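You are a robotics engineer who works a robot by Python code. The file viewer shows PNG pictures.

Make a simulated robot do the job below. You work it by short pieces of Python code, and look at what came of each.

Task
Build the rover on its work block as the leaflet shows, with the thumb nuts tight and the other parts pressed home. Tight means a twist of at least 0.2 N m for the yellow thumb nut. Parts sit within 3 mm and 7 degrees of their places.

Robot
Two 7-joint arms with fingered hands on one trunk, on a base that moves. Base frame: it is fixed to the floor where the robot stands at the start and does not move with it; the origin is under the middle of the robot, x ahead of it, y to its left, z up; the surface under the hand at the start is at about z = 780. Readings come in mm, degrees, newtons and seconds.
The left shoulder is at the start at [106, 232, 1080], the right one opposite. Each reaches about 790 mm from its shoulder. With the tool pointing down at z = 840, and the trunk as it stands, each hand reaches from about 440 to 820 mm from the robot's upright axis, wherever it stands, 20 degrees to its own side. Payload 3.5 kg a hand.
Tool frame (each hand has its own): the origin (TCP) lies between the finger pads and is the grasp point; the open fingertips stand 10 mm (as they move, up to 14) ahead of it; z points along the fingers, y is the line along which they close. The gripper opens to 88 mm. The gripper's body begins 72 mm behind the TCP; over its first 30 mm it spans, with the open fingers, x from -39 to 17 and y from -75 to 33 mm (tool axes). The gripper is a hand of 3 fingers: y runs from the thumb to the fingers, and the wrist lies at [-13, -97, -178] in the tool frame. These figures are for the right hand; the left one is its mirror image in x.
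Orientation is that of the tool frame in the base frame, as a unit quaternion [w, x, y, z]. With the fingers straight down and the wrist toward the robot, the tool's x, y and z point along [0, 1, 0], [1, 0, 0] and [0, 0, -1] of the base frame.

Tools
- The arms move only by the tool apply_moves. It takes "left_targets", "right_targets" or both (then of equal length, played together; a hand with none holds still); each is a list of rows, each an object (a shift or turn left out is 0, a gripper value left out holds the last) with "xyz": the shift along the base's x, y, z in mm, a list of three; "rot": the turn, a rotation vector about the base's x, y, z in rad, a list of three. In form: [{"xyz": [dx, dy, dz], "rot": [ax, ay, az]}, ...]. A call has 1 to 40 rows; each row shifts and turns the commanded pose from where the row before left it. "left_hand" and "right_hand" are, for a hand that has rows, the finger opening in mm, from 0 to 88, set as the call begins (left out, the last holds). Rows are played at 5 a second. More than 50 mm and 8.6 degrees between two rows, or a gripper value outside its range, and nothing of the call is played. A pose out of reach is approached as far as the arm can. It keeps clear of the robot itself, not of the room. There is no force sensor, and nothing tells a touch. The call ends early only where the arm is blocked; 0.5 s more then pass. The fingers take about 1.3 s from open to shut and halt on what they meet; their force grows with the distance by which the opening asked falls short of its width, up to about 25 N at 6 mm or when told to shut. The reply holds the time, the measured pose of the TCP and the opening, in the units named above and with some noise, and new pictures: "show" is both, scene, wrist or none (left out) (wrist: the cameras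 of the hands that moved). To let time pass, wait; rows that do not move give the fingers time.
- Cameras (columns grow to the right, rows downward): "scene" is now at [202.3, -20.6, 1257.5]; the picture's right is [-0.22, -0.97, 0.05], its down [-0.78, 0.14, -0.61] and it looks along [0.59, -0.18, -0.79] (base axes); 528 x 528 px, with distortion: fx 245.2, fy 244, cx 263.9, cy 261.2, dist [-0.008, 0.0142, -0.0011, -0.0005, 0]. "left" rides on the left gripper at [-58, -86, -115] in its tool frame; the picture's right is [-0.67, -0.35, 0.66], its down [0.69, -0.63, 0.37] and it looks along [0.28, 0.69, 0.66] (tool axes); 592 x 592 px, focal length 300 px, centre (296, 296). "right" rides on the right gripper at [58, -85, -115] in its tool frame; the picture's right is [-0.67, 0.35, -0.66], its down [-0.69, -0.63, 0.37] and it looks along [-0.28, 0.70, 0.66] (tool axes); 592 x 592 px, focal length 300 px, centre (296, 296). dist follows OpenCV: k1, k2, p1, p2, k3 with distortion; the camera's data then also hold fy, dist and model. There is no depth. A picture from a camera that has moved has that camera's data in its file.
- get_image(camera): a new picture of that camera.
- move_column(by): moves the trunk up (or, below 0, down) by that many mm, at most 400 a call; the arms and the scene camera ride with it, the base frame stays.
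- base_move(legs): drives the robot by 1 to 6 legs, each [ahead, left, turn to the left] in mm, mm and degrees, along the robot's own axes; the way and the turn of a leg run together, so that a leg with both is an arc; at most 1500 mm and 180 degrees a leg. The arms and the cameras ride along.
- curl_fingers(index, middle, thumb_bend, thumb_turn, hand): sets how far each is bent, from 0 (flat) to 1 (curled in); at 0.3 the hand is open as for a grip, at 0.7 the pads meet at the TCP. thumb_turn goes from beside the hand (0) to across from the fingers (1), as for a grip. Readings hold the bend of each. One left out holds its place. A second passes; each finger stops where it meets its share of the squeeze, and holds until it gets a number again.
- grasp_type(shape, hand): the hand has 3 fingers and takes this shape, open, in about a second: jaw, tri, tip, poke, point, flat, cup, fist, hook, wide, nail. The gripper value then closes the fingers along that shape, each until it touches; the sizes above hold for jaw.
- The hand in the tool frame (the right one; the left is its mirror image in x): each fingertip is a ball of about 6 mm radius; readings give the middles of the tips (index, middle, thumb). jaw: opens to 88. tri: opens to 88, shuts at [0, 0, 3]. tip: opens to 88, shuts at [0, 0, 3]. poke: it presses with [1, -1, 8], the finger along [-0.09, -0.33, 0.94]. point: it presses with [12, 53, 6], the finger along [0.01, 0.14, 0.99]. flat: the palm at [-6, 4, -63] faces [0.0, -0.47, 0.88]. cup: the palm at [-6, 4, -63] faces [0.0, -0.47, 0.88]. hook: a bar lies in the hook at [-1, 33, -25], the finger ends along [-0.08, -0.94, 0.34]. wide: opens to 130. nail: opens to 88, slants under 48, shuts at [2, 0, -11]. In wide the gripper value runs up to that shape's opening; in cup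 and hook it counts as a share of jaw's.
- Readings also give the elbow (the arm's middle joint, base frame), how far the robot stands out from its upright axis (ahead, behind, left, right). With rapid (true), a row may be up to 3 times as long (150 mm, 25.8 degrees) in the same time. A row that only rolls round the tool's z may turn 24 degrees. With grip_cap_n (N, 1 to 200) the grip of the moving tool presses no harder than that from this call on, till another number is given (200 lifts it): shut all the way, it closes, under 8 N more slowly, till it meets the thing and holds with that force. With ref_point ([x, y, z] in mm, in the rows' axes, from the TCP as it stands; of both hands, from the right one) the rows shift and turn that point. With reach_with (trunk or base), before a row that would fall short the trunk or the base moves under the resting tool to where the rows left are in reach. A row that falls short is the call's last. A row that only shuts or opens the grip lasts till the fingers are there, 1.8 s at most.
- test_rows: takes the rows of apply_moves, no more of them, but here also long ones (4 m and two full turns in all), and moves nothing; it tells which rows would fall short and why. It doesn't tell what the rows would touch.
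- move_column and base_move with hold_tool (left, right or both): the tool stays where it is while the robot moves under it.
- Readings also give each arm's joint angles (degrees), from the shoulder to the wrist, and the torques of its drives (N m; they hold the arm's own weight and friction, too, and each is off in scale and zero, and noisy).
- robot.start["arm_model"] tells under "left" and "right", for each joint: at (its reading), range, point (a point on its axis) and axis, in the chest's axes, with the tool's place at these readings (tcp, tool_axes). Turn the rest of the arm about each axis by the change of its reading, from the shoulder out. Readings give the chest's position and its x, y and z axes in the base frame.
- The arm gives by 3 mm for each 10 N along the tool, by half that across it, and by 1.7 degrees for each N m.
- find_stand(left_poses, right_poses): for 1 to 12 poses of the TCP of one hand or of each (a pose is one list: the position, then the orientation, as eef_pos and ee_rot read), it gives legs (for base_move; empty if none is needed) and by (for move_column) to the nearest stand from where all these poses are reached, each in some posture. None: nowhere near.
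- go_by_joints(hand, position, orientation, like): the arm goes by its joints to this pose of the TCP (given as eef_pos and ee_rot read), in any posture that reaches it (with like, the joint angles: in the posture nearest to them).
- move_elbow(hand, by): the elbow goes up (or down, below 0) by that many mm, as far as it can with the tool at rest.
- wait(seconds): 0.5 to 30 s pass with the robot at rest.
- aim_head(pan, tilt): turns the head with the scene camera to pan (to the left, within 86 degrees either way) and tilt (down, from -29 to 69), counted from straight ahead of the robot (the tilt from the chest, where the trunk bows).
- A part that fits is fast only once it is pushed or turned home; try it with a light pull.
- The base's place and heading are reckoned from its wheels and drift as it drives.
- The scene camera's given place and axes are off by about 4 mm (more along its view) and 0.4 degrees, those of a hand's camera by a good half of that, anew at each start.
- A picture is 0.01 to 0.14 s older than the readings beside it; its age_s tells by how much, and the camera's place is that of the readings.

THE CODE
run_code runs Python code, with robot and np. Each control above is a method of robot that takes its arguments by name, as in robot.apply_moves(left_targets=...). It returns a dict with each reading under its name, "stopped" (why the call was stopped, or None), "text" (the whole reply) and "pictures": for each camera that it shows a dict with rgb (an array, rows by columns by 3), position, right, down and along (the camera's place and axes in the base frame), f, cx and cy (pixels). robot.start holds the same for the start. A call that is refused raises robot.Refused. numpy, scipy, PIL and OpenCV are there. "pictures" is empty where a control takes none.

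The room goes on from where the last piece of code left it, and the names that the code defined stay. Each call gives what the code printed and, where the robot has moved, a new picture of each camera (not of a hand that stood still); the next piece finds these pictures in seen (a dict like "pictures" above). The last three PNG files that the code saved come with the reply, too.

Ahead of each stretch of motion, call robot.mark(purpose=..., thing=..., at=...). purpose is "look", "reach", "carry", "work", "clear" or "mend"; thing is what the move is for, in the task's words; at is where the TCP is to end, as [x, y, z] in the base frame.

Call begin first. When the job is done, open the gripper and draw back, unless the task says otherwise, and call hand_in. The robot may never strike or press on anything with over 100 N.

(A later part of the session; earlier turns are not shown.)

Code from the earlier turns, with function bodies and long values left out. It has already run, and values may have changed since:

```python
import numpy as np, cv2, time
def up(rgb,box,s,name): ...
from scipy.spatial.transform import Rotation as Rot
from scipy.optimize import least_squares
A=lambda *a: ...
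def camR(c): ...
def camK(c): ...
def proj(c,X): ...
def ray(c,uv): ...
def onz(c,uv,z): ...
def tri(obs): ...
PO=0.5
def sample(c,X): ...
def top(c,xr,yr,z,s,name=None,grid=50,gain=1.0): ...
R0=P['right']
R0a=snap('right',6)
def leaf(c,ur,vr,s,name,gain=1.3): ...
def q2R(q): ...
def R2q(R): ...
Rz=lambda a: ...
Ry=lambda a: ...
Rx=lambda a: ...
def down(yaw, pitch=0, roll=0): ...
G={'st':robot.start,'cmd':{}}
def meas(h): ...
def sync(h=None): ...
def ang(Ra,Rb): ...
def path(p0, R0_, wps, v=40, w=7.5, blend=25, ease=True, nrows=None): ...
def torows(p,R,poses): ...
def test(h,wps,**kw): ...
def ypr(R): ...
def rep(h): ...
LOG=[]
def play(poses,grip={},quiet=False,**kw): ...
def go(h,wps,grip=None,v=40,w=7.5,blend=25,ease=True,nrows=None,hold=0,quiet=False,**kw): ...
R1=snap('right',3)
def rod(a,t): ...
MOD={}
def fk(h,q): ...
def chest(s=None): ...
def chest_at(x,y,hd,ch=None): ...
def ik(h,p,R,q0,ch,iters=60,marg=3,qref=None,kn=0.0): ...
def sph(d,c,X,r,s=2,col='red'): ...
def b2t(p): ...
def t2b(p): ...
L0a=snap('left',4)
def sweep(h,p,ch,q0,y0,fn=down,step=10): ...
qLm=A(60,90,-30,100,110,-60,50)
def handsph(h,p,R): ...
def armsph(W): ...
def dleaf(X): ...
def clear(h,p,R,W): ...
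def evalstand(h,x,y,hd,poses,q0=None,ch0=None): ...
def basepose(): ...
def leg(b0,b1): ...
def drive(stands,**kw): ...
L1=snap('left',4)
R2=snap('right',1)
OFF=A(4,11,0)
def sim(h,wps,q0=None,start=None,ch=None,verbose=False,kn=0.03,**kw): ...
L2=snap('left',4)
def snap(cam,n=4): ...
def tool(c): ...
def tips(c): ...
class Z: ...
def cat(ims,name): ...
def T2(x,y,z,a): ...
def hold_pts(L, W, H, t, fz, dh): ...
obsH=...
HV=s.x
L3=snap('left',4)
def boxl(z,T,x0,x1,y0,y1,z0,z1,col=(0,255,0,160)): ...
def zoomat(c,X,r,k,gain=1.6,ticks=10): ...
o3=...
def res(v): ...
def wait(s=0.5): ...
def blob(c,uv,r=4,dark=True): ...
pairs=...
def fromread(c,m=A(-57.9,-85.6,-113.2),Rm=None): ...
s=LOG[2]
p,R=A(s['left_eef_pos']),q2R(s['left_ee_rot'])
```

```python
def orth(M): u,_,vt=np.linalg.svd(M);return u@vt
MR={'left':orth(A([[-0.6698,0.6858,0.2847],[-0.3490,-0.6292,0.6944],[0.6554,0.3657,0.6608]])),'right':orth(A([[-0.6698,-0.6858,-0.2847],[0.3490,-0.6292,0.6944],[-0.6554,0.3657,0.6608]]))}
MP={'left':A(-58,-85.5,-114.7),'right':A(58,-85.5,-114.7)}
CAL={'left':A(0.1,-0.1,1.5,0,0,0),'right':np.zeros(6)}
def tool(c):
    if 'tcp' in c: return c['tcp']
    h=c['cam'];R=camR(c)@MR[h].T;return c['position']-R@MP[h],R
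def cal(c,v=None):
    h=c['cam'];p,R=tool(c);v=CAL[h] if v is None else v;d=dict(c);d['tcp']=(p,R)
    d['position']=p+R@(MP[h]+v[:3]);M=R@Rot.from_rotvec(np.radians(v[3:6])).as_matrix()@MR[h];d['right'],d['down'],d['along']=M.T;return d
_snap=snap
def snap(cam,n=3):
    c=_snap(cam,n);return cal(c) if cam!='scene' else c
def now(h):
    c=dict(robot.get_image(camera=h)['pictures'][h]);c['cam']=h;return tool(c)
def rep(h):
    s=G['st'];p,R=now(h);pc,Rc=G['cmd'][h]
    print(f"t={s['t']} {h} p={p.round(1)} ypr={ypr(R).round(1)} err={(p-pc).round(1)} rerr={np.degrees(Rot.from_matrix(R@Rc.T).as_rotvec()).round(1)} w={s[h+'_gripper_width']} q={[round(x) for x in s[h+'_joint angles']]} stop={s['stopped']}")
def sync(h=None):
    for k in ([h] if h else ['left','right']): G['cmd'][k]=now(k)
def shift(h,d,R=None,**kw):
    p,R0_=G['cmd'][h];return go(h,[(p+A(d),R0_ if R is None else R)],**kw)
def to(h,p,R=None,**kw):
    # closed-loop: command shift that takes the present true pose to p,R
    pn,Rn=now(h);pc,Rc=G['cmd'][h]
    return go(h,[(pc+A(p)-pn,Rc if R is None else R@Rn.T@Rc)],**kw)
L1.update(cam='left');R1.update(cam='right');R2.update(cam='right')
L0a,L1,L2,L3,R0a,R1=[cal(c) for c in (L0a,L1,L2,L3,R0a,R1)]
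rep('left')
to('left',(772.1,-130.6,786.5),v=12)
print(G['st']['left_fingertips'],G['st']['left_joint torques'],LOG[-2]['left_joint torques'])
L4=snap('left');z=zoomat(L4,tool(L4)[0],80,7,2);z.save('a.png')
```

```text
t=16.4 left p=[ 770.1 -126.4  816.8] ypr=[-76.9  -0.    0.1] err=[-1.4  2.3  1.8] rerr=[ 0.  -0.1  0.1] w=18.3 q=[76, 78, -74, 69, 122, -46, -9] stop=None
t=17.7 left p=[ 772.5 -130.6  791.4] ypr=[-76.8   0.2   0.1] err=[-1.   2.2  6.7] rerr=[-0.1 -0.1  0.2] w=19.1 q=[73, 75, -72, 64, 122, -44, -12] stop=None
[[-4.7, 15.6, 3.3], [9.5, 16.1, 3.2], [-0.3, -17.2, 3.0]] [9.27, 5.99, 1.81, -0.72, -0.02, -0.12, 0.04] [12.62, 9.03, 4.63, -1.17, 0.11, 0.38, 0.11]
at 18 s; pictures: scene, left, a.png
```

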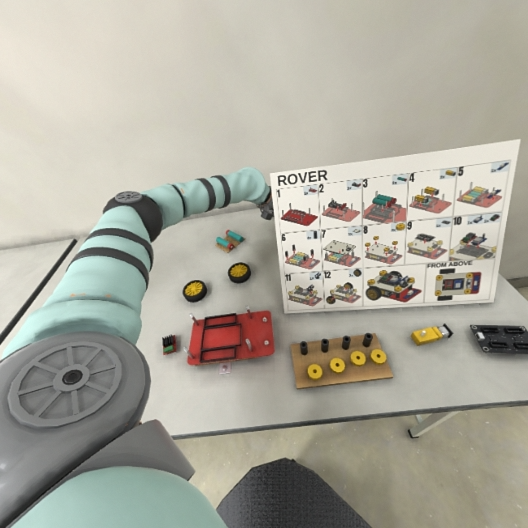

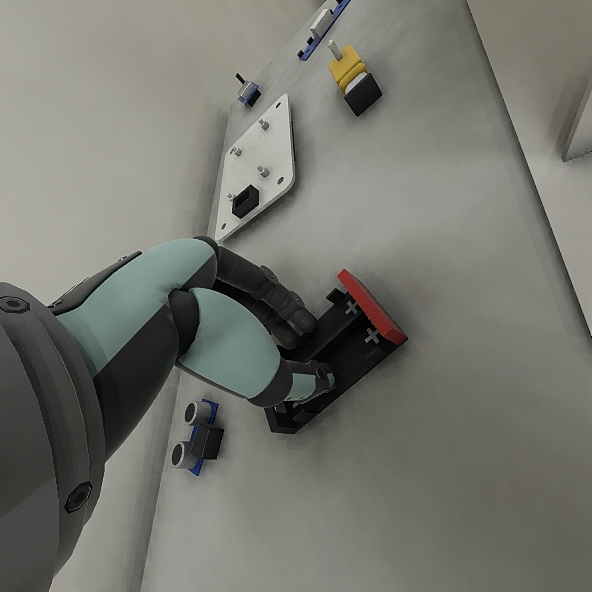

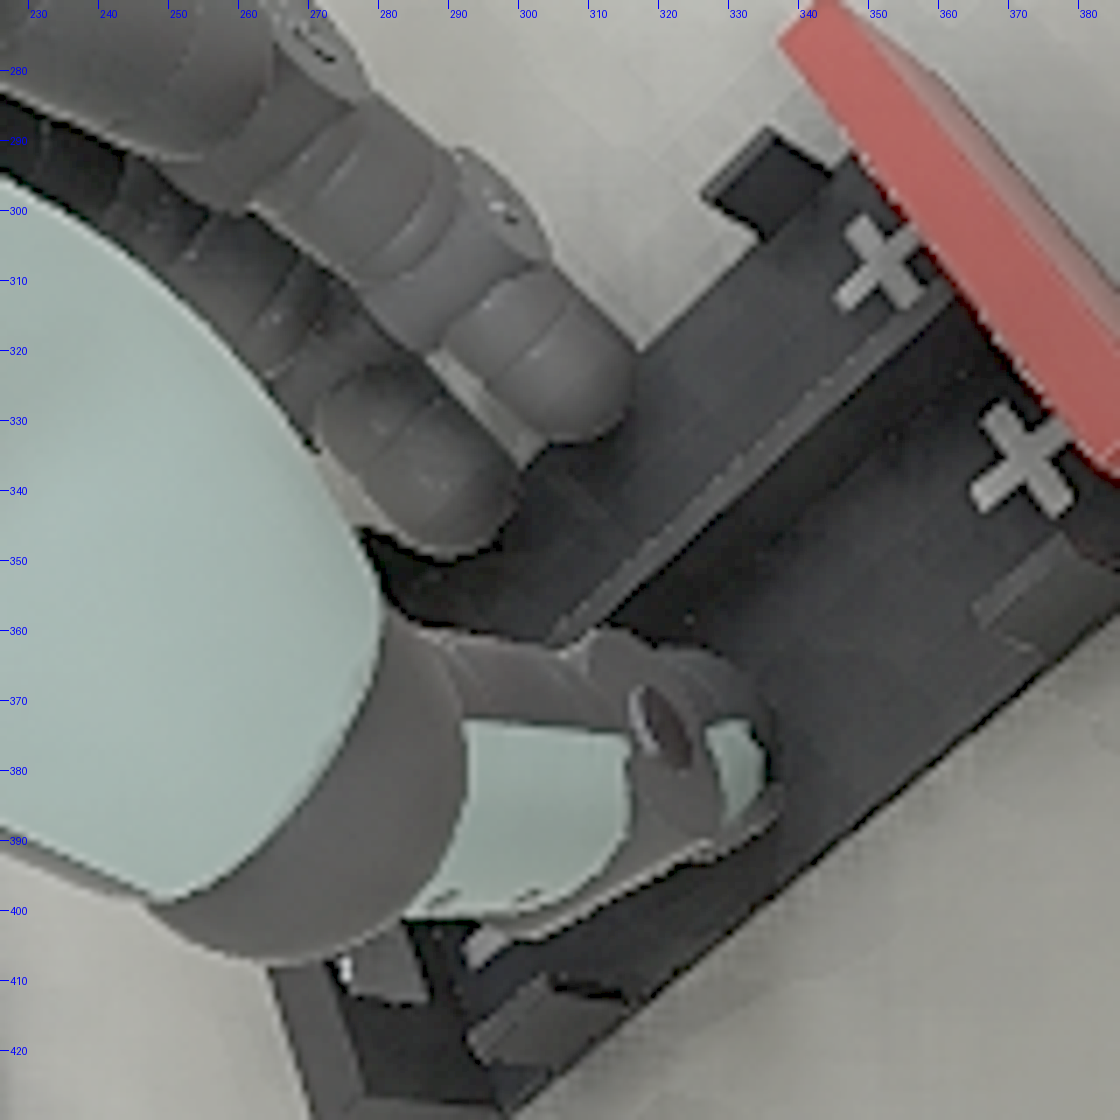

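```python
def grip(h,w,d=(0,0,0),n=1,**kw):
    p,R=G['cmd'][h];r=play({h:[(p+A(d),R)]*n},{h:w},**kw);print('tips',r[h+'_fingertips']);return r
grip('left',0,(0,0,3.8),n=6)
L5=snap('left')
robot.mark(purpose="carry",thing="battery holder",at=[484,135,815])
shift('left',(2,6,30),v=15)
L6=snap('left');print(G['st']['left_fingertips'])
cat([zoomat(c,tool(c)[0],85,4.5,2).im for c in (L5,L6)],'a.png')
```

```text
t=19.8 left p=[ 773.5 -130.   790.6] ypr=[-76.8   0.    0.2] err=[0.  2.8 2.1] rerr=[ 0.  -0.2  0.2] w=0.1 q=[73, 75, -72, 65, 122, -44, -12] stop=None
tips [[-5.5, 3.0, 2.4], [4.8, 4.3, 2.2], [-0.3, -4.7, 1.8]]
t=21.0 left p=[ 776.4 -123.9  819.7] ypr=[-76.9   0.1  -0. ] err=[0.9 3.  1.2] rerr=[-0.1  0.   0.1] w=0.1 q=[77, 79, -75, 68, 124, -46, -10] stop=None
[[-5.5, 3.0, 2.4], [8.4, 4.0, 2.9], [-0.3, -4.7, 1.8]]
at 21 s; pictures: scene, left, a.png
```

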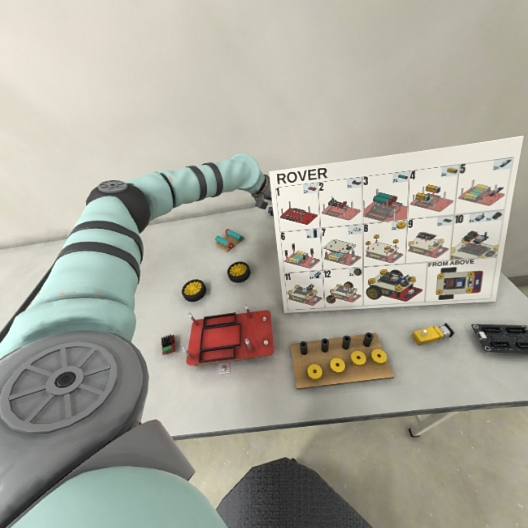

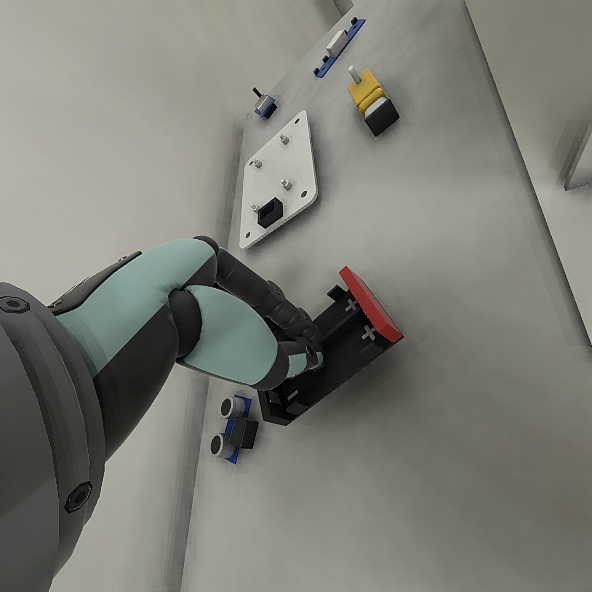

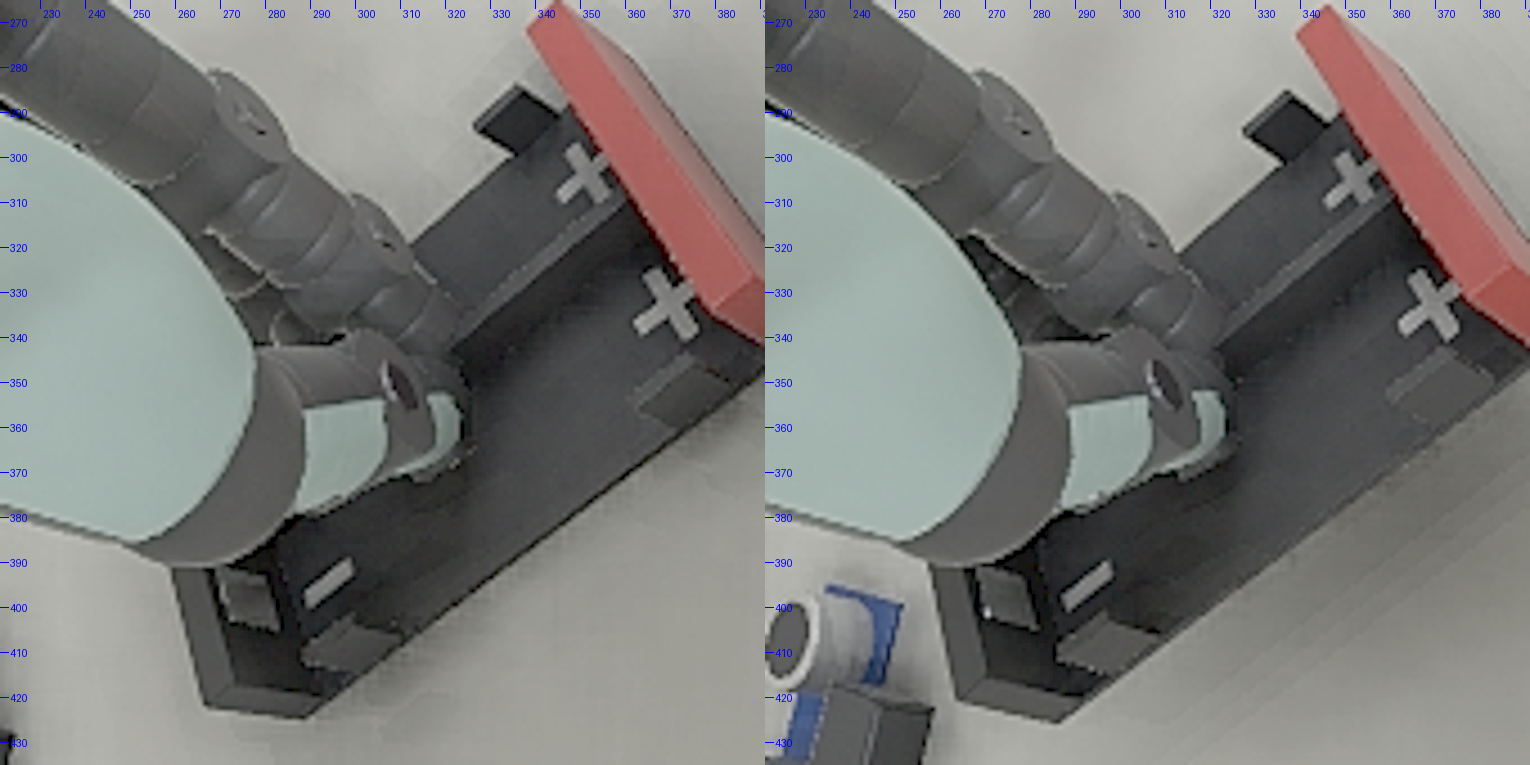

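```python
qnow=A(G['st']['left_joint angles'])
def jm(h,q): return np.min(np.minimum(q-MOD[h]['rg'][:,0],MOD[h]['rg'][:,1]-q))
def chain(h,x,y,hd,poses,q0,ch0=None,kn=0.1):
    ch=chest_at(x,y,hd,ch0);q,ok,W=ik(h,*poses[0],q0,ch,kn=0.3);out=[(ok,q,W)]
    for a,b in zip(poses[:-1],poses[1:]):
        for p,R in path(a[0],a[1],[b],v=80,w=20,ease=False):
            q,ok,W=ik(h,p,R,q,ch,iters=20,kn=kn)
        out.append((ok,q,W))
    return out
def show(h,x,y,hd,poses,q0,ch0=None):
    o=chain(h,x,y,hd,poses,q0,ch0)
    print((round(x),round(y),hd),' | '.join(('ok' if ok else 'NO')+' m%d e%d'%(jm(h,q),q[3]) for ok,q,W in o));return o
for roll in (0,15):
  poses=[((487,138,820),down(-15)),((815,62,800),down(-63,0,roll)),((497,135,825),down(-15,0,roll)),((825,22,800),down(-60,0,roll)),((600,100,850),down(-130,0,roll)),((477,140,825),down(-195,0,roll))]
  print(roll,down(-63,0,roll)[:,2])
  for v,hd in [(780,-55),(850,-55),(850,-65),(900,-65),(950,-75),(850,-75),(780,-65)]:
    c=t2b((-925,v,0))+OFF;show('left',c[0],c[1],hd,poses,qLm)
```

```text
0 [ 0.  0. -1.]
(114, 403, -55) NO m3 e127 | ok m63 e68 | NO m3 e127 | ok m53 e55 | ok m37 e100 | ok m17 e103
(132, 471, -55) ok m3 e116 | ok m54 e56 | ok m3 e116 | ok m33 e35 | ok m43 e89 | ok m18 e89
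(132, 471, -65) NO m3 e123 | ok m63 e70 | NO m3 e123 | ok m55 e57 | ok m38 e100 | ok m18 e101
(145, 519, -65) NO m3 e115 | ok m59 e61 | ok m3 e115 | ok m40 e42 | ok m42 e92 | ok m19 e90
(158, 567, -75) NO m3 e114 | ok m61 e63 | NO m3 e114 | ok m43 e45 | ok m41 e93 | ok m19 e90
(132, 471, -75) NO m3 e131 | ok m54 e79 | NO m3 e131 | ok m61 e68 | ok m28 e108 | ok m17 e110
(114, 403, -65) NO m3 e135 | NO m3 e71 | NO m3 e134 | NO m3 e72 | ok m4 e101 | NO m3 e109
15 [ 0.23  0.12 -0.97]
(114, 403, -55) NO m3 e127 | ok m61 e76 | ok m3 e122 | ok m60 e62 | ok m31 e112 | ok m24 e111
(132, 471, -55) ok m3 e116 | ok m60 e62 | ok m5 e106 | ok m40 e42 | ok m41 e102 | ok m26 e99
(132, 471, -65) NO m3 e123 | ok m62 e76 | ok m3 e117 | ok m60 e62 | ok m31 e112 | ok m25 e109
(145, 519, -65) NO m3 e115 | ok m63 e66 | ok m4 e105 | ok m46 e48 | ok m38 e105 | ok m27 e100
(158, 567, -75) NO m3 e114 | ok m64 e68 | ok m4 e104 | ok m48 e50 | ok m38 e105 | ok m27 e100
(132, 471, -75) NO m3 e131 | ok m55 e85 | ok m3 e126 | ok m62 e74 | ok m23 e120 | ok m21 e118
(114, 403, -65) NO m3 e135 | NO m3 e77 | NO m3 e131 | NO m3 e76 | ok m15 e113 | NO m3 e114
at 21 s; pictures: none, as the robot has not moved
```

```python
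roll=15
poses=[((487,138,820),down(-15)),((815,62,800),down(-63,0,roll)),((497,135,825),down(-15,0,roll)),((825,22,800),down(-60,0,roll)),((600,100,850),down(-130,0,roll)),((477,140,825),down(-195,0,roll))]
for v,hd in [(850,-50),(850,-45),(800,-45),(800,-40),(750,-40),(750,-35),(880,-53),(820,-47)]:
    c=t2b((-920,v,0))+OFF;o=show('left',c[0],c[1],hd,poses,qLm);print('     ',o[0][1].round(),o[0][2][3].round(),o[2][1].round())
```

```text
(137, 469, -50) ok m3 e112 | ok m53 e55 | ok m6 e101 | ok m25 e27 | ok m45 e98 | ok m27 e93
      [ 139.   21. -130.  113.  102.  -69.  169.] [ 496.  300. 1237.] [ 115.   29. -103.  101.  116. -117.  165.]
(137, 469, -45) ok m3 e107 | ok m41 e43 | ok m9 e95 | NO m3 e5 | NO m3 e5 | NO m3 e5
      [ 125.   25. -113.  108.  101.  -90.  168.] [ 554.  332. 1181.] [ 113.   23.  -98.   95.  115. -120.  162.]
(124, 421, -45) ok m3 e118 | ok m56 e58 | ok m6 e108 | ok m33 e35 | ok m43 e100 | ok m25 e97
      [ 152.    9. -141.  118.   97.  -46.  169.] [ 411.  272. 1268.] [ 116.   30. -104.  108.  114. -115.  166.]
(124, 421, -40) ok m3 e114 | ok m44 e46 | ok m8 e102 | NO m23 e25 | ok m49 e94 | ok m24 e91
      [ 130.   24. -117.  114.   97.  -84.  169.] [ 539.  320. 1201.] [ 114.   24.  -99.  102.  113. -119.  163.]
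(111, 373, -40) NO m3 e121 | ok m57 e59 | ok m5 e114 | ok m37 e39 | ok m41 e102 | ok m23 e101
      [ 157.    5. -144.  122.   91.  -37.  169.] [ 379.  248. 1276.] [ 116.   31. -104.  114.  111. -115.  166.]
(111, 373, -35) ok m3 e119 | ok m46 e48 | ok m9 e108 | NO m13 e15 | ok m47 e96 | ok m22 e94
      [ 141.   19. -127.  119.   92.  -67.  169.] [ 486.  295. 1243.] [ 114.   26. -100.  109.  110. -117.  163.]
(145, 498, -53) ok m3 e108 | ok m50 e52 | ok m7 e96 | ok m14 e16 | ok m47 e96 | ok m27 e91
      [ 133.   25. -124.  109.  104.  -78.  169.] [ 526.  313. 1214.] [ 113.   29. -102.   97.  117. -118.  165.]
(129, 441, -47) ok m3 e115 | ok m55 e57 | ok m6 e105 | ok m31 e33 | ok m44 e99 | ok m26 e96
      [ 147.   14. -137.  116.   99.  -56.  168.] [ 450.  284. 1258.] [ 116.   29. -103.  105.  115. -115.  166.]
at 21 s; pictures: none, as the robot has not moved
```

```python
poses=[((500,150,900),down(-15)),((487,138,820),down(-15))]
for u,v,hd in [(-980,850,-45),(-1000,830,-42),(-1020,820,-40),(-1000,880,-48)]:
    c=t2b((u,v,0))+OFF;o=show('left',c[0],c[1],hd,poses,qLm);print('     ',o[1][1].round(),o[1][2][3].round())
c=t2b((-920,835,0))+OFF
for pp in (-10,-20):
  for p2 in (-20,20):
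    poses=[((815,62,797),down(-63,0)),((497,135,825),down(-15,pp)),((825,22,797),down(-60,0)),((600,100,850),down(-130,0)),((477,140,825),down(-195,p2))]
    show('left',c[0],c[1],-54,poses,qLm)
```

```text
(79, 485, -45) ok m14 e106 | ok m12 e102
      [ 105.   35.  -94.  102.   94. -109.  160.] [ 561.  390. 1096.]
(55, 471, -42) ok m19 e105 | ok m17 e100
      [ 101.   35.  -90.  101.   91. -110.  154.] [ 546.  407. 1079.]
(33, 467, -40) ok m25 e101 | ok m23 e97
      [  98.   35.  -85.   98.   88. -110.  148.] [ 527.  423. 1063.]
(68, 519, -48) ok m17 e100 | ok m16 e96
      [ 102.   35.  -90.   96.   93. -110.  155.] [ 549.  404. 1081.]
(133, 455, -54) ok m57 e59 | ok m3 e118 | ok m39 e41 | ok m45 e92 | ok m35 e104
(133, 455, -54) ok m57 e59 | ok m3 e118 | ok m39 e41 | ok m45 e92 | NO m3 e77
(133, 455, -54) ok m57 e59 | ok m13 e115 | ok m39 e41 | ok m45 e92 | ok m35 e104
(133, 455, -54) ok m57 e59 | ok m13 e115 | ok m39 e41 | ok m45 e92 | NO m3 e77
at 21 s; pictures: none, as the robot has not moved
```

```python
go('left',[((775,-80,900),down(-72))],v=30)
L7=snap('left')
r=drive([(60,470,-43)])
def head(p,t):
    r=robot.aim_head(pan=p,tilt=t);G['st']=r;return r
head(0,40)
S3=snap('scene');L8=snap('left');rep('left')
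top(S3,(350,900),(-150,400),800,2,'a.png')
```

```text
t=22.4 left p=[776.4 -76.6 902.4] ypr=[-71.9   0.    0.1] err=[1.4 3.4 2.4] rerr=[ 0.  -0.1  0.1] w=0.1 q=[82, 92, -74, 80, 124, -53, 2] stop=None
base [ 66.9 476.9 -42.9] t 25.1 stop None out [647.0, 263.0, 580.0, 559.0]
t=26.5 left p=[828.1 407.  902. ] ypr=[-57.9  -0.1   0.1] err=[-0.3 -0.1  0.4] rerr=[-0. -0. -0.] w=0.1 q=[82, 92, -74, 80, 123, -53, 2] stop=None
at 27 s; pictures: scene, right, left, a.png
```

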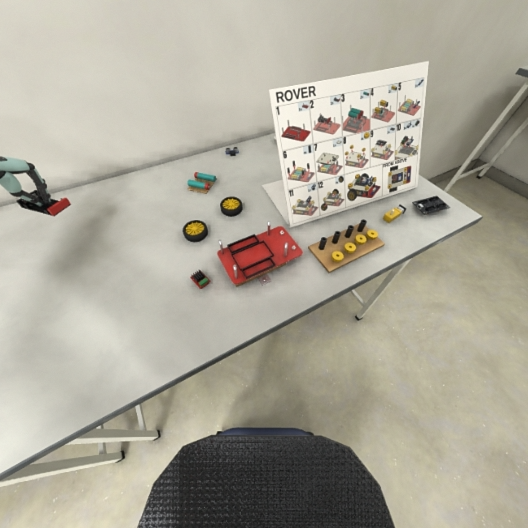

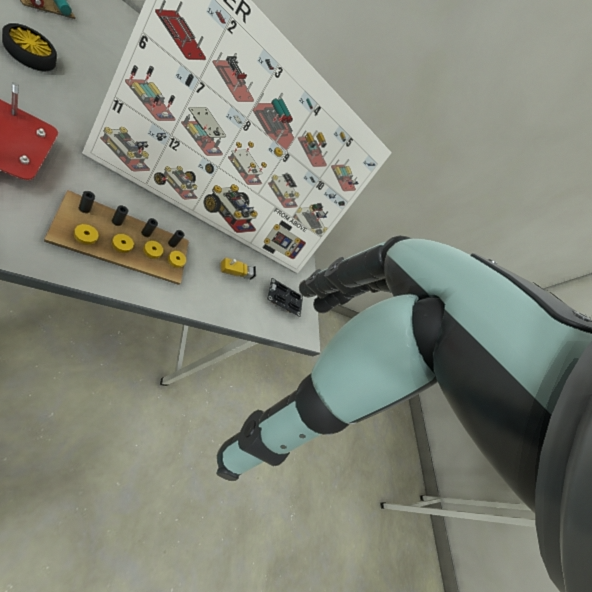

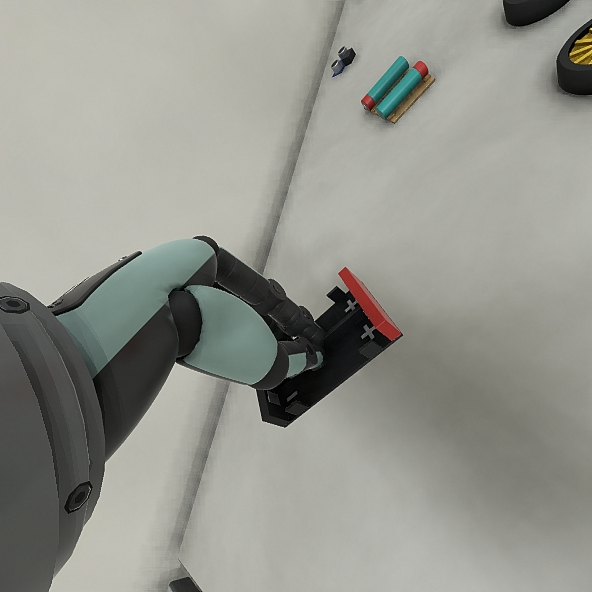

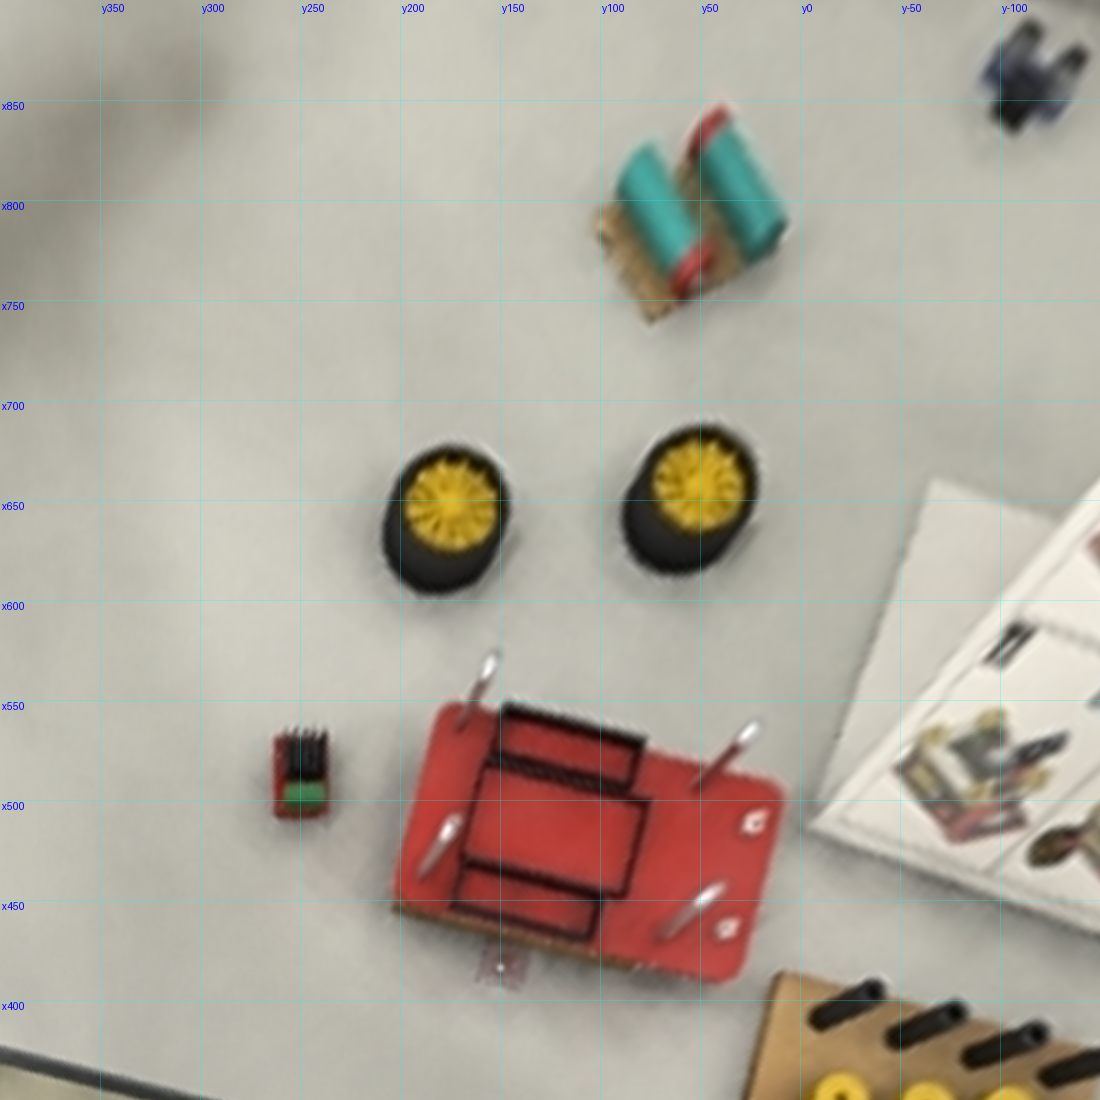

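```python
wp=[((545,235,900),down(-58))]
sim('left',wp+[((495,165,890),down(-30)),((484,130,860),down(-15))])
go('left',wp)
M1=snap('left',4)
go('left',[((497,170,890),down(-30))],v=25)
M2=snap('left',4)
Z(M1,(300,20,592,330),4,1.3,20).save('a.png');Z(M2,(270,130,592,500),3.5,1.3,20).save('b.png')
```

```text
sim left rows 16 ok True clear leaf/wall/table [137. 213.  93.] jointmargin 17 q [ 108.   35.  -89.  101.   99. -112.  155.] elbow [ 548.  399. 1111.]
t=29.6 left p=[546.4 234.8 900.6] ypr=[-57.9  -0.    0.1] err=[ 1.4 -0.2  0.6] rerr=[ 0.1 -0.1  0.1] w=0.1 q=[97, 74, -78, 126, 82, -76, 90] stop=None
t=31.3 left p=[497.6 169.6 889.2] ypr=[-30.1  -0.    0.2] err=[ 0.6 -0.4 -0.8] rerr=[ 0.2 -0.1 -0.1] w=0.1 q=[109, 50, -87, 116, 93, -103, 139] stop=None
at 31 s; pictures: scene, left, a.png, b.png
```

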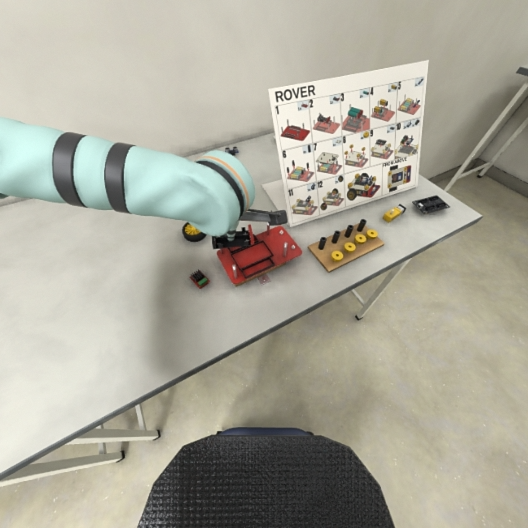

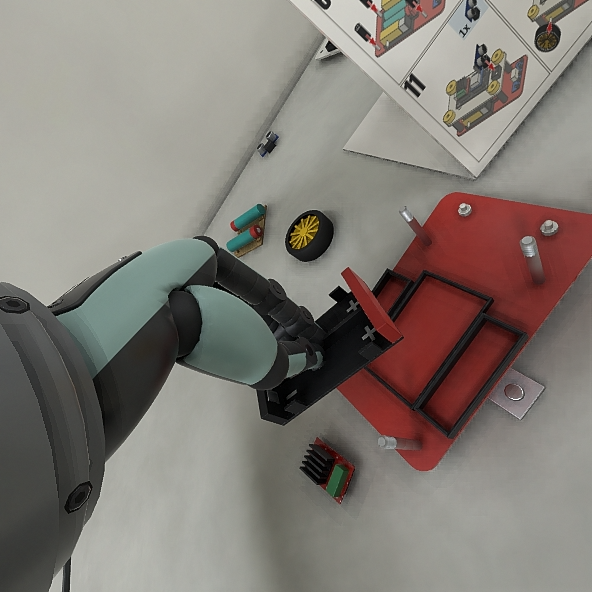

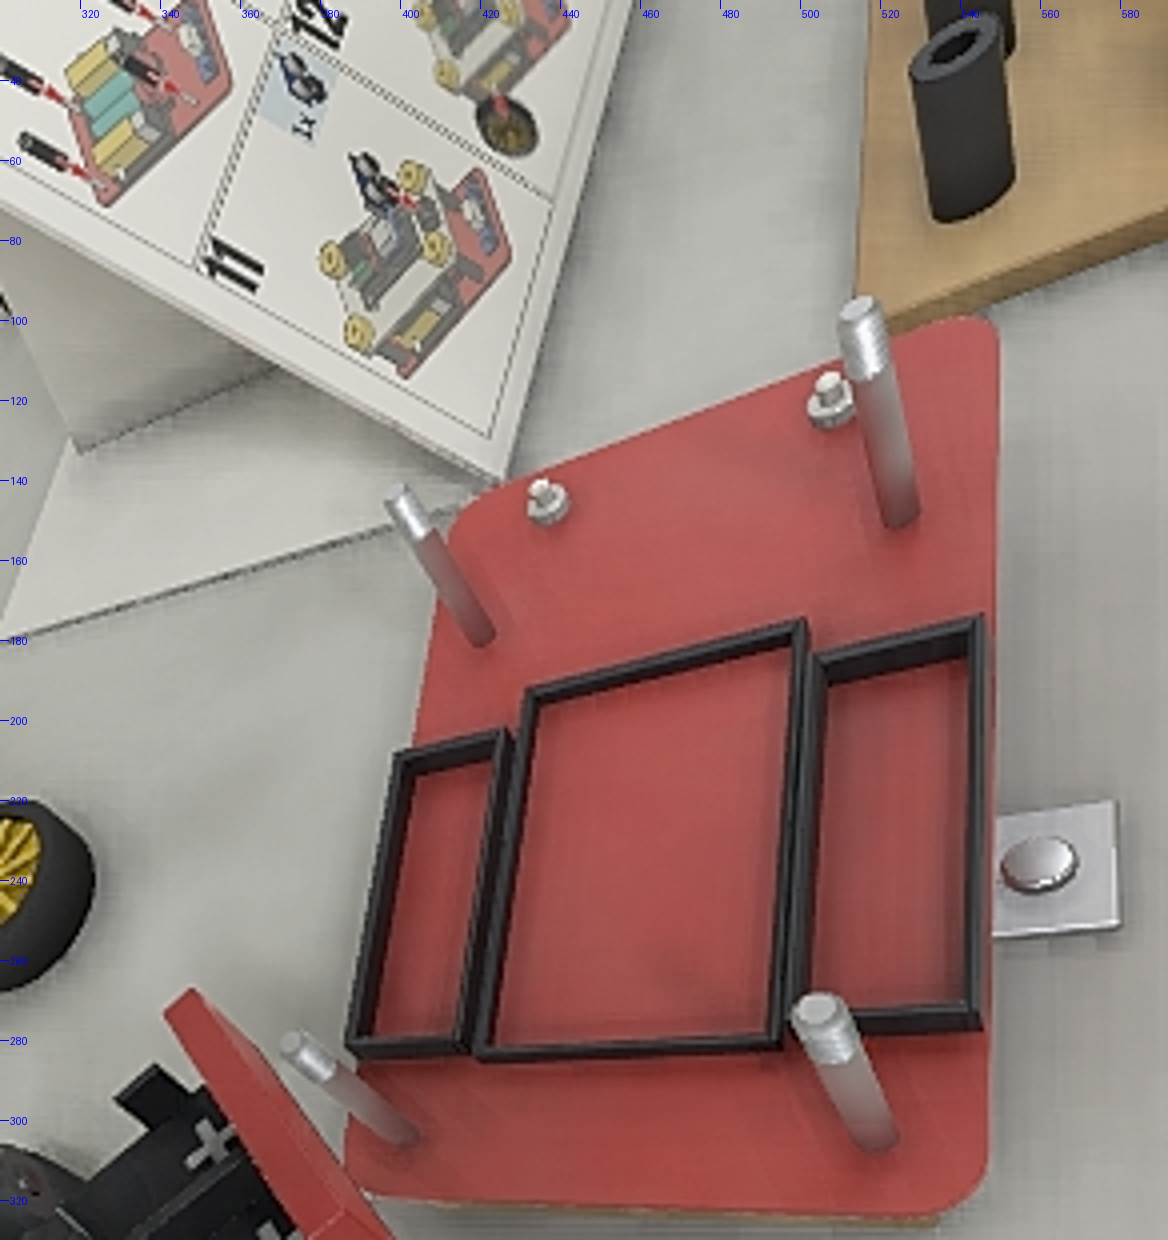

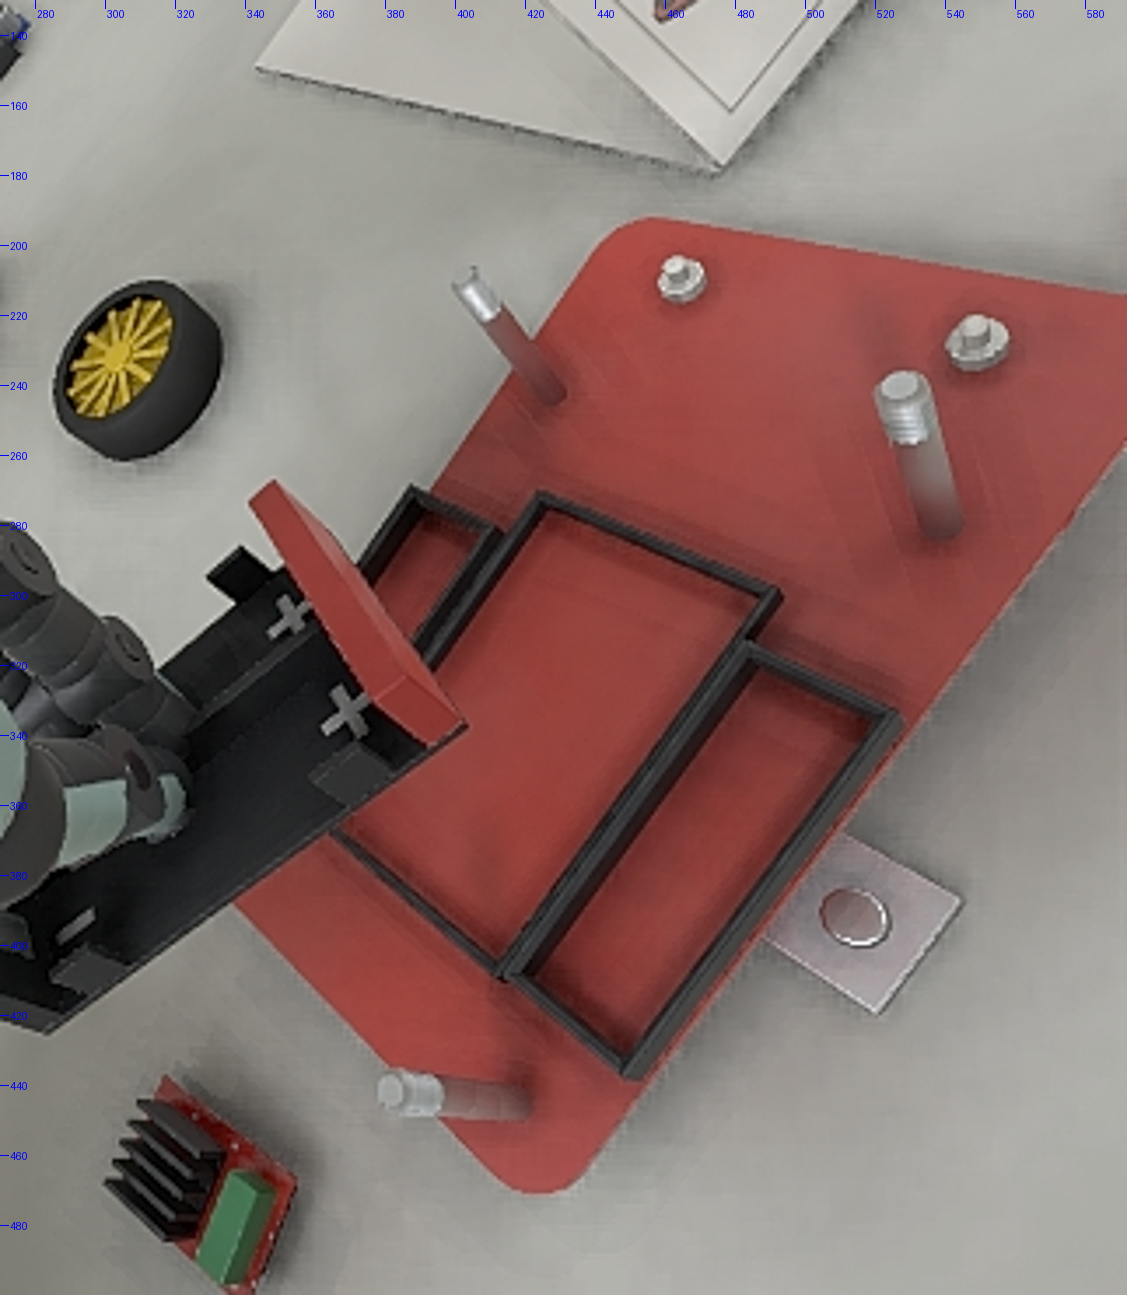

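```python
from scipy.ndimage import map_coordinates, gaussian_filter
def chan(c,kind):
    key='ch_'+kind
    if key not in c:
        a=c['rgb'].astype(float);r,g,b=a[...,0],a[...,1],a[...,2]
        c[key]={'red':r-(g+b)/2,'gray':a.mean(2),'yel':(r+g)/2-b,'blue':b-r,'teal':g-r,'R':r}[kind]
    return c[key]
def findedge(c,P,Pin,Ptan,kind,pol,w,thr):
    # P points, Pin points slightly inside, Ptan points slightly along. returns edge px, normal (inward), ok
    u=proj(c,P);t=proj(c,Ptan)-u;t/=np.linalg.norm(t,axis=1)[:,None]+1e-12;n=np.stack([-t[:,1],t[:,0]],1)
    n*=np.sign(((proj(c,Pin)-u)*n).sum(1))[:,None]
    s=np.arange(-w-1.5,w+1.51,0.25);prof=0
    for o in (-1,0,1):
        q=u[:,None]+s[None,:,None]*n[:,None]+o*t[:,None]-PO
        prof=prof+map_coordinates(chan(c,kind),[q[...,1],q[...,0]],order=1,mode='nearest')/3
    g=prof[:,6:]-prof[:,:-6];ss=s[3:-3];g=g*pol if pol else np.abs(g)
    i=np.argmax(g[:,3:-3]*(1-0.25*(ss[3:-3]/w)**2),1)+3;k=np.arange(len(u))
    idx=i[:,None]+np.arange(-3,4)[None];gw=np.clip(g[k[:,None],idx]-0.5*g[k,i][:,None],0,None)+1e-9
    off=(gw*ss[idx]).sum(1)/gw.sum(1)
    H=c['rgb'].shape[0];ok=(g[k,i]>thr)&(np.abs(off)<w-0.1)&(u>3).all(1)&(u<H-3).all(1)
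    for poly in c.get('mask',[]):
        ok&=np.array([cv2.pointPolygonTest(np.float32(poly),(float(a),float(b)),False)<0 for a,b in u])
    return u+off[:,None]*n,n,ok
def seg(a,b,inn,n,kind='red',pol=1,thr=15,m=0.08):
    a,b=A(a),A(b);t=np.linspace(m,1-m,n)[:,None];P=a+(b-a)*t;d=(b-a)/np.linalg.norm(b-a)
    return (P,P+0.3*A(inn),P+0.3*d,kind,pol,thr)
def circ(cen,r,n,kind,pol=1,thr=15,a0=0,a1=360,e1=(1,0,0),e2=(0,1,0)):
    t=np.radians(np.linspace(a0,a1,n,endpoint=False))[:,None];e1,e2=A(e1),A(e2);d=np.cos(t)*e1+np.sin(t)*e2;tt=-np.sin(t)*e1+np.cos(t)*e2;P=A(cen)+r*d
    return (P,P-0.3*d,P+0.3*tt,kind,pol,thr)
def xf(segs,T): return [(T(s[0]),T(s[1]),T(s[2]))+tuple(s[3:]) for s in segs]
def efit(build,x0,ws=(6,3,2,1.5),extra=None,fs=0.35,verbose=True):
    # build(x) -> list of (camera, segs)
    x=A(x0)
    for w in ws:
        data=[[findedge(c,s[0],s[1],s[2],s[3],s[4],w,s[5]) for s in segs] for c,segs in build(x)]
        E=[(np.vstack([d[0] for d in D]),np.vstack([d[1] for d in D]),np.concatenate([d[2] for d in D])) for D in data]
        def f(v):
            out=[((proj(c,np.vstack([s[0] for s in segs]))-e)*n).sum(1)[ok] for (c,segs),(e,n,ok) in zip(build(v),E)]
            return np.concatenate(out+([extra(v)] if extra else []))
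        s=least_squares(f,x,loss='cauchy',f_scale=fs*max(1,w/2),x_scale='jac');x=s.x
    n=sum(e[2].sum() for e in E)
    try: sd=np.sqrt(np.diag(np.linalg.inv(s.jac.T@s.jac)))*0.4
    except Exception: sd=None
    if verbose: print('fit',x.round(2),'n',n,'/',sum(len(e[2]) for e in E),'med',np.median(np.abs(s.fun[:n])).round(2),'sd',None if sd is None else sd.round(2))
    G['E']=E;return x
def drawsegs(z,segs,col=(0,255,0,255)):
    for s in segs:
        for u,v in z.P(s[0]): z.d.ellipse([u-1,v-1,u+1,v+1],fill=col)
pm1=dict(FL=(400,143.2),FR=(514.5,97.5),RL=(373.8,280.8),RR=(504.8,272.5),bFL=(421,179),bFR=(525.2,148.8),bRR=(520.2,304.2),pL=(435,141.5),pR=(507,115.2),c1=(435.2,195.2),m1=(403.5,214),tab=(579.5,220),tab2=(579.8,252.5),lf=(422.5,129.5),ft=(300.5,179.5))
k=3.5;f2=lambda a,b:(270+a/k,130+b/k)
pm2=dict(FL=f2(466,278),FR=f2(902,384),RR=f2(390,1090),bFL=f2(553,394),bFR=f2(943,523),bRR=f2(518,1104),pL=f2(675,264),pR=f2(974,324),c1=f2(550,513),m1=f2(424,512),tab=f2(964,901),tab2=f2(877,1014),lf=f2(730,111),ft=f2(256,68))
for n in pm2: print(n,tri([(M1,pm1[n]),(M2,pm2[n])]))
```

```text
FL (array([503.18,  65.98, 852.18]), [0.1, 0.2])
FR (array([433.55,  82.89, 852.12]), [0.4, 0.5])
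RR (array([461.92, 195.36, 852.96]), [0.8, 0.8])
bFL (array([503.72,  65.78, 808.18]), [0.0, 0.1])
bFR (array([433.67,  83.11, 807.65]), [0.0, 0.1])
bRR (array([461.61, 195.53, 808.  ]), [0.5, 0.5])
pL (array([485.93,  40.08, 815.51]), [0.0, 0.0])
pR (array([436.82,  52.36, 815.43]), [0.2, 0.3])
c1 (array([494.16,  92.25, 810.44]), [0.8, 0.9])
m1 (array([521.51,  96.19, 809.25]), [0.4, 0.5])
tab (array([419.85, 135.92, 781.75]), [0.2, 0.2])
tab2 (array([425.67, 157.84, 779.79]), [0.4, 0.4])
lf (array([499.06, -15.07, 790.7 ]), [0.2, 0.2])
ft (array([669.24, -63.53, 785.09]), [0.0, 0.0])
at 31 s; pictures: none, as the robot has not moved
```

```python
GEO=dict(x0=-69,x1=101,pw=49,hx0=-43,hx1=35,hw=22,hh=4,ht=2,mx0=-43,mx1=23,my0=26,my1=45.5,mh=7,mt=2)
def baysegs(cam,x0,x1,y0,y1,h,t,outer=(1,1,1,1),inner=(1,1,1,1),zf=0):
    S=[];cs=[((x0,y0),(x0,y1),(1,0)),((x1,y0),(x1,y1),(-1,0)),((x0,y0),(x1,y0),(0,1)),((x0,y1),(x1,y1),(0,-1))]
    for k,(a,b,n) in enumerate(cs):
        a,b,n=A(*a,0),A(*b,0),A(*n,0);vis=(cam-a)@n>0;N=14 if k>1 else 7
        up=A(0,0,1)
        if inner[k]: S.append(seg(a+up*(0 if vis else h-0.5),b+up*(0 if vis else h-0.5),n,N,m=0.15 if k>1 else .22))
        if outer[k]:
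            viso=(cam-(a-n*t))@n<0;z=0 if viso else h
            S.append(seg(a-n*t+up*z,b-n*t+up*z,-n,N,m=0.15 if k>1 else .22))
    return S
def platesegs(c,pose,g=None,bays=True,holder=True,motors=(1,-1)):
    g=g or GEO;x,y,z,a=pose;T=T2(x,y,z,a);cam=Rz(-a)@(c['position']-A(x,y,z))
    cam=c.setdefault('_camloc',cam)
    x0,x1,w=g['x0'],g['x1'],g['pw'];th=3
    zz=lambda vis:-th if vis else 0
    S=[seg((x1,-w+10,zz(cam[0]>x1)),(x1,w-10,zz(cam[0]>x1)),(-1,0,0),16),seg((x0,-w+10,zz(cam[0]<x0)),(x0,w-10,zz(cam[0]<x0)),(1,0,0),16)]
    for sg in (1,-1):
        z_=zz(cam[1]*sg>w)
        S+=[seg((32,sg*w,z_),(x1-10,sg*w,z_),(0,-sg,0),14),seg((x0+9,sg*w,z_),(-47,sg*w,z_),(0,-sg,0),3)]
    if bays:
        S+=baysegs(cam,g['hx0'],g['hx1'],-g['hw'],g['hw'],g['hh'],g['ht'],(1,1,0,0),(1,1,1,1) if holder else (0,0,0,0))
        for sg in (1,-1):
            ys=sorted([sg*g['my0'],sg*g['my1']])
            S+=baysegs(cam,g['mx0'],g['mx1'],ys[0],ys[1],g['mh'],g['mt'],(1,1,0,0),(1,1,1,1) if sg in motors else (0,0,0,0))
    return xf(S,T)
HMASK=[(0,270),(130,250),(200,232),(280,270),(335,330),(325,375),(260,395),(180,365),(110,440),(50,592),(0,592)]
for c in (M1,M2): c['mask']=[HMASK,[(344,262),(408,338),(285,430),(252,400),(325,290)]]
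keys=list(GEO)
def build(v):
    g=dict(zip(keys,v[4:]));return [(c,platesegs(c,v[:4],g)) for c in (M1,M2)]
def extra(v):
    T=T2(*v[:4]);o=[]
    for n,P_ in dict(FL=(58,36,44),FR=(58,-36,44),RR=(-58,-36,44),RL=(-58,36,44)).items():
        for c,pm in ((M1,pm1),(M2,pm2)):
            if n in pm:o+=list(proj(c,T(P_))-pm[n])
    return A(o)
v=efit(build,[482.6,130.6,808,-104.1]+[GEO[k] for k in keys],extra=extra);print(dict(zip(keys,v[4:].round(1))),extra(v))
z=Z(M1,(370,90,592,330),4,1.3,20);drawsegs(z,build(v)[0][1]);z2=Z(M2,(330,185,592,480),3.3,1.3,20);drawsegs(z2,build(v)[1][1]);cat([z.im,z2.im],'a.png')
```

```text
fit [ 482.64  130.02  807.84 -104.2   -69.82   99.53   48.73  -42.29   34.94   22.05    4.5     1.86  -40.24   24.37   26.86   46.41    7.48    1.98] n 391 / 468 med 0.1 sd [0.05 0.14 0.1  0.04 0.17 0.15 0.05 0.17 0.16 0.06 0.22 0.12 0.17 0.15 0.05 0.05 0.17 0.1 ]
{'x0': np.float64(-69.8), 'x1': np.float64(99.5), 'pw': np.float64(48.7), 'hx0': np.float64(-42.3), 'hx1': np.float64(34.9), 'hw': np.float64(22.0), 'hh': np.float64(4.5), 'ht': np.float64(1.9), 'mx0': np.float64(-40.2), 'mx1': np.float64(24.4), 'my0': np.float64(26.9), 'my1': np.float64(46.4), 'mh': np.float64(7.5), 'mt': np.float64(2.0)} [-0.23 -0.53  0.74 -0.98 -0.32  0.04  0.74  0.07 -0.61  0.31  1.66  0.12  0.28  0.  ]
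at 31 s; pictures: a.png
```

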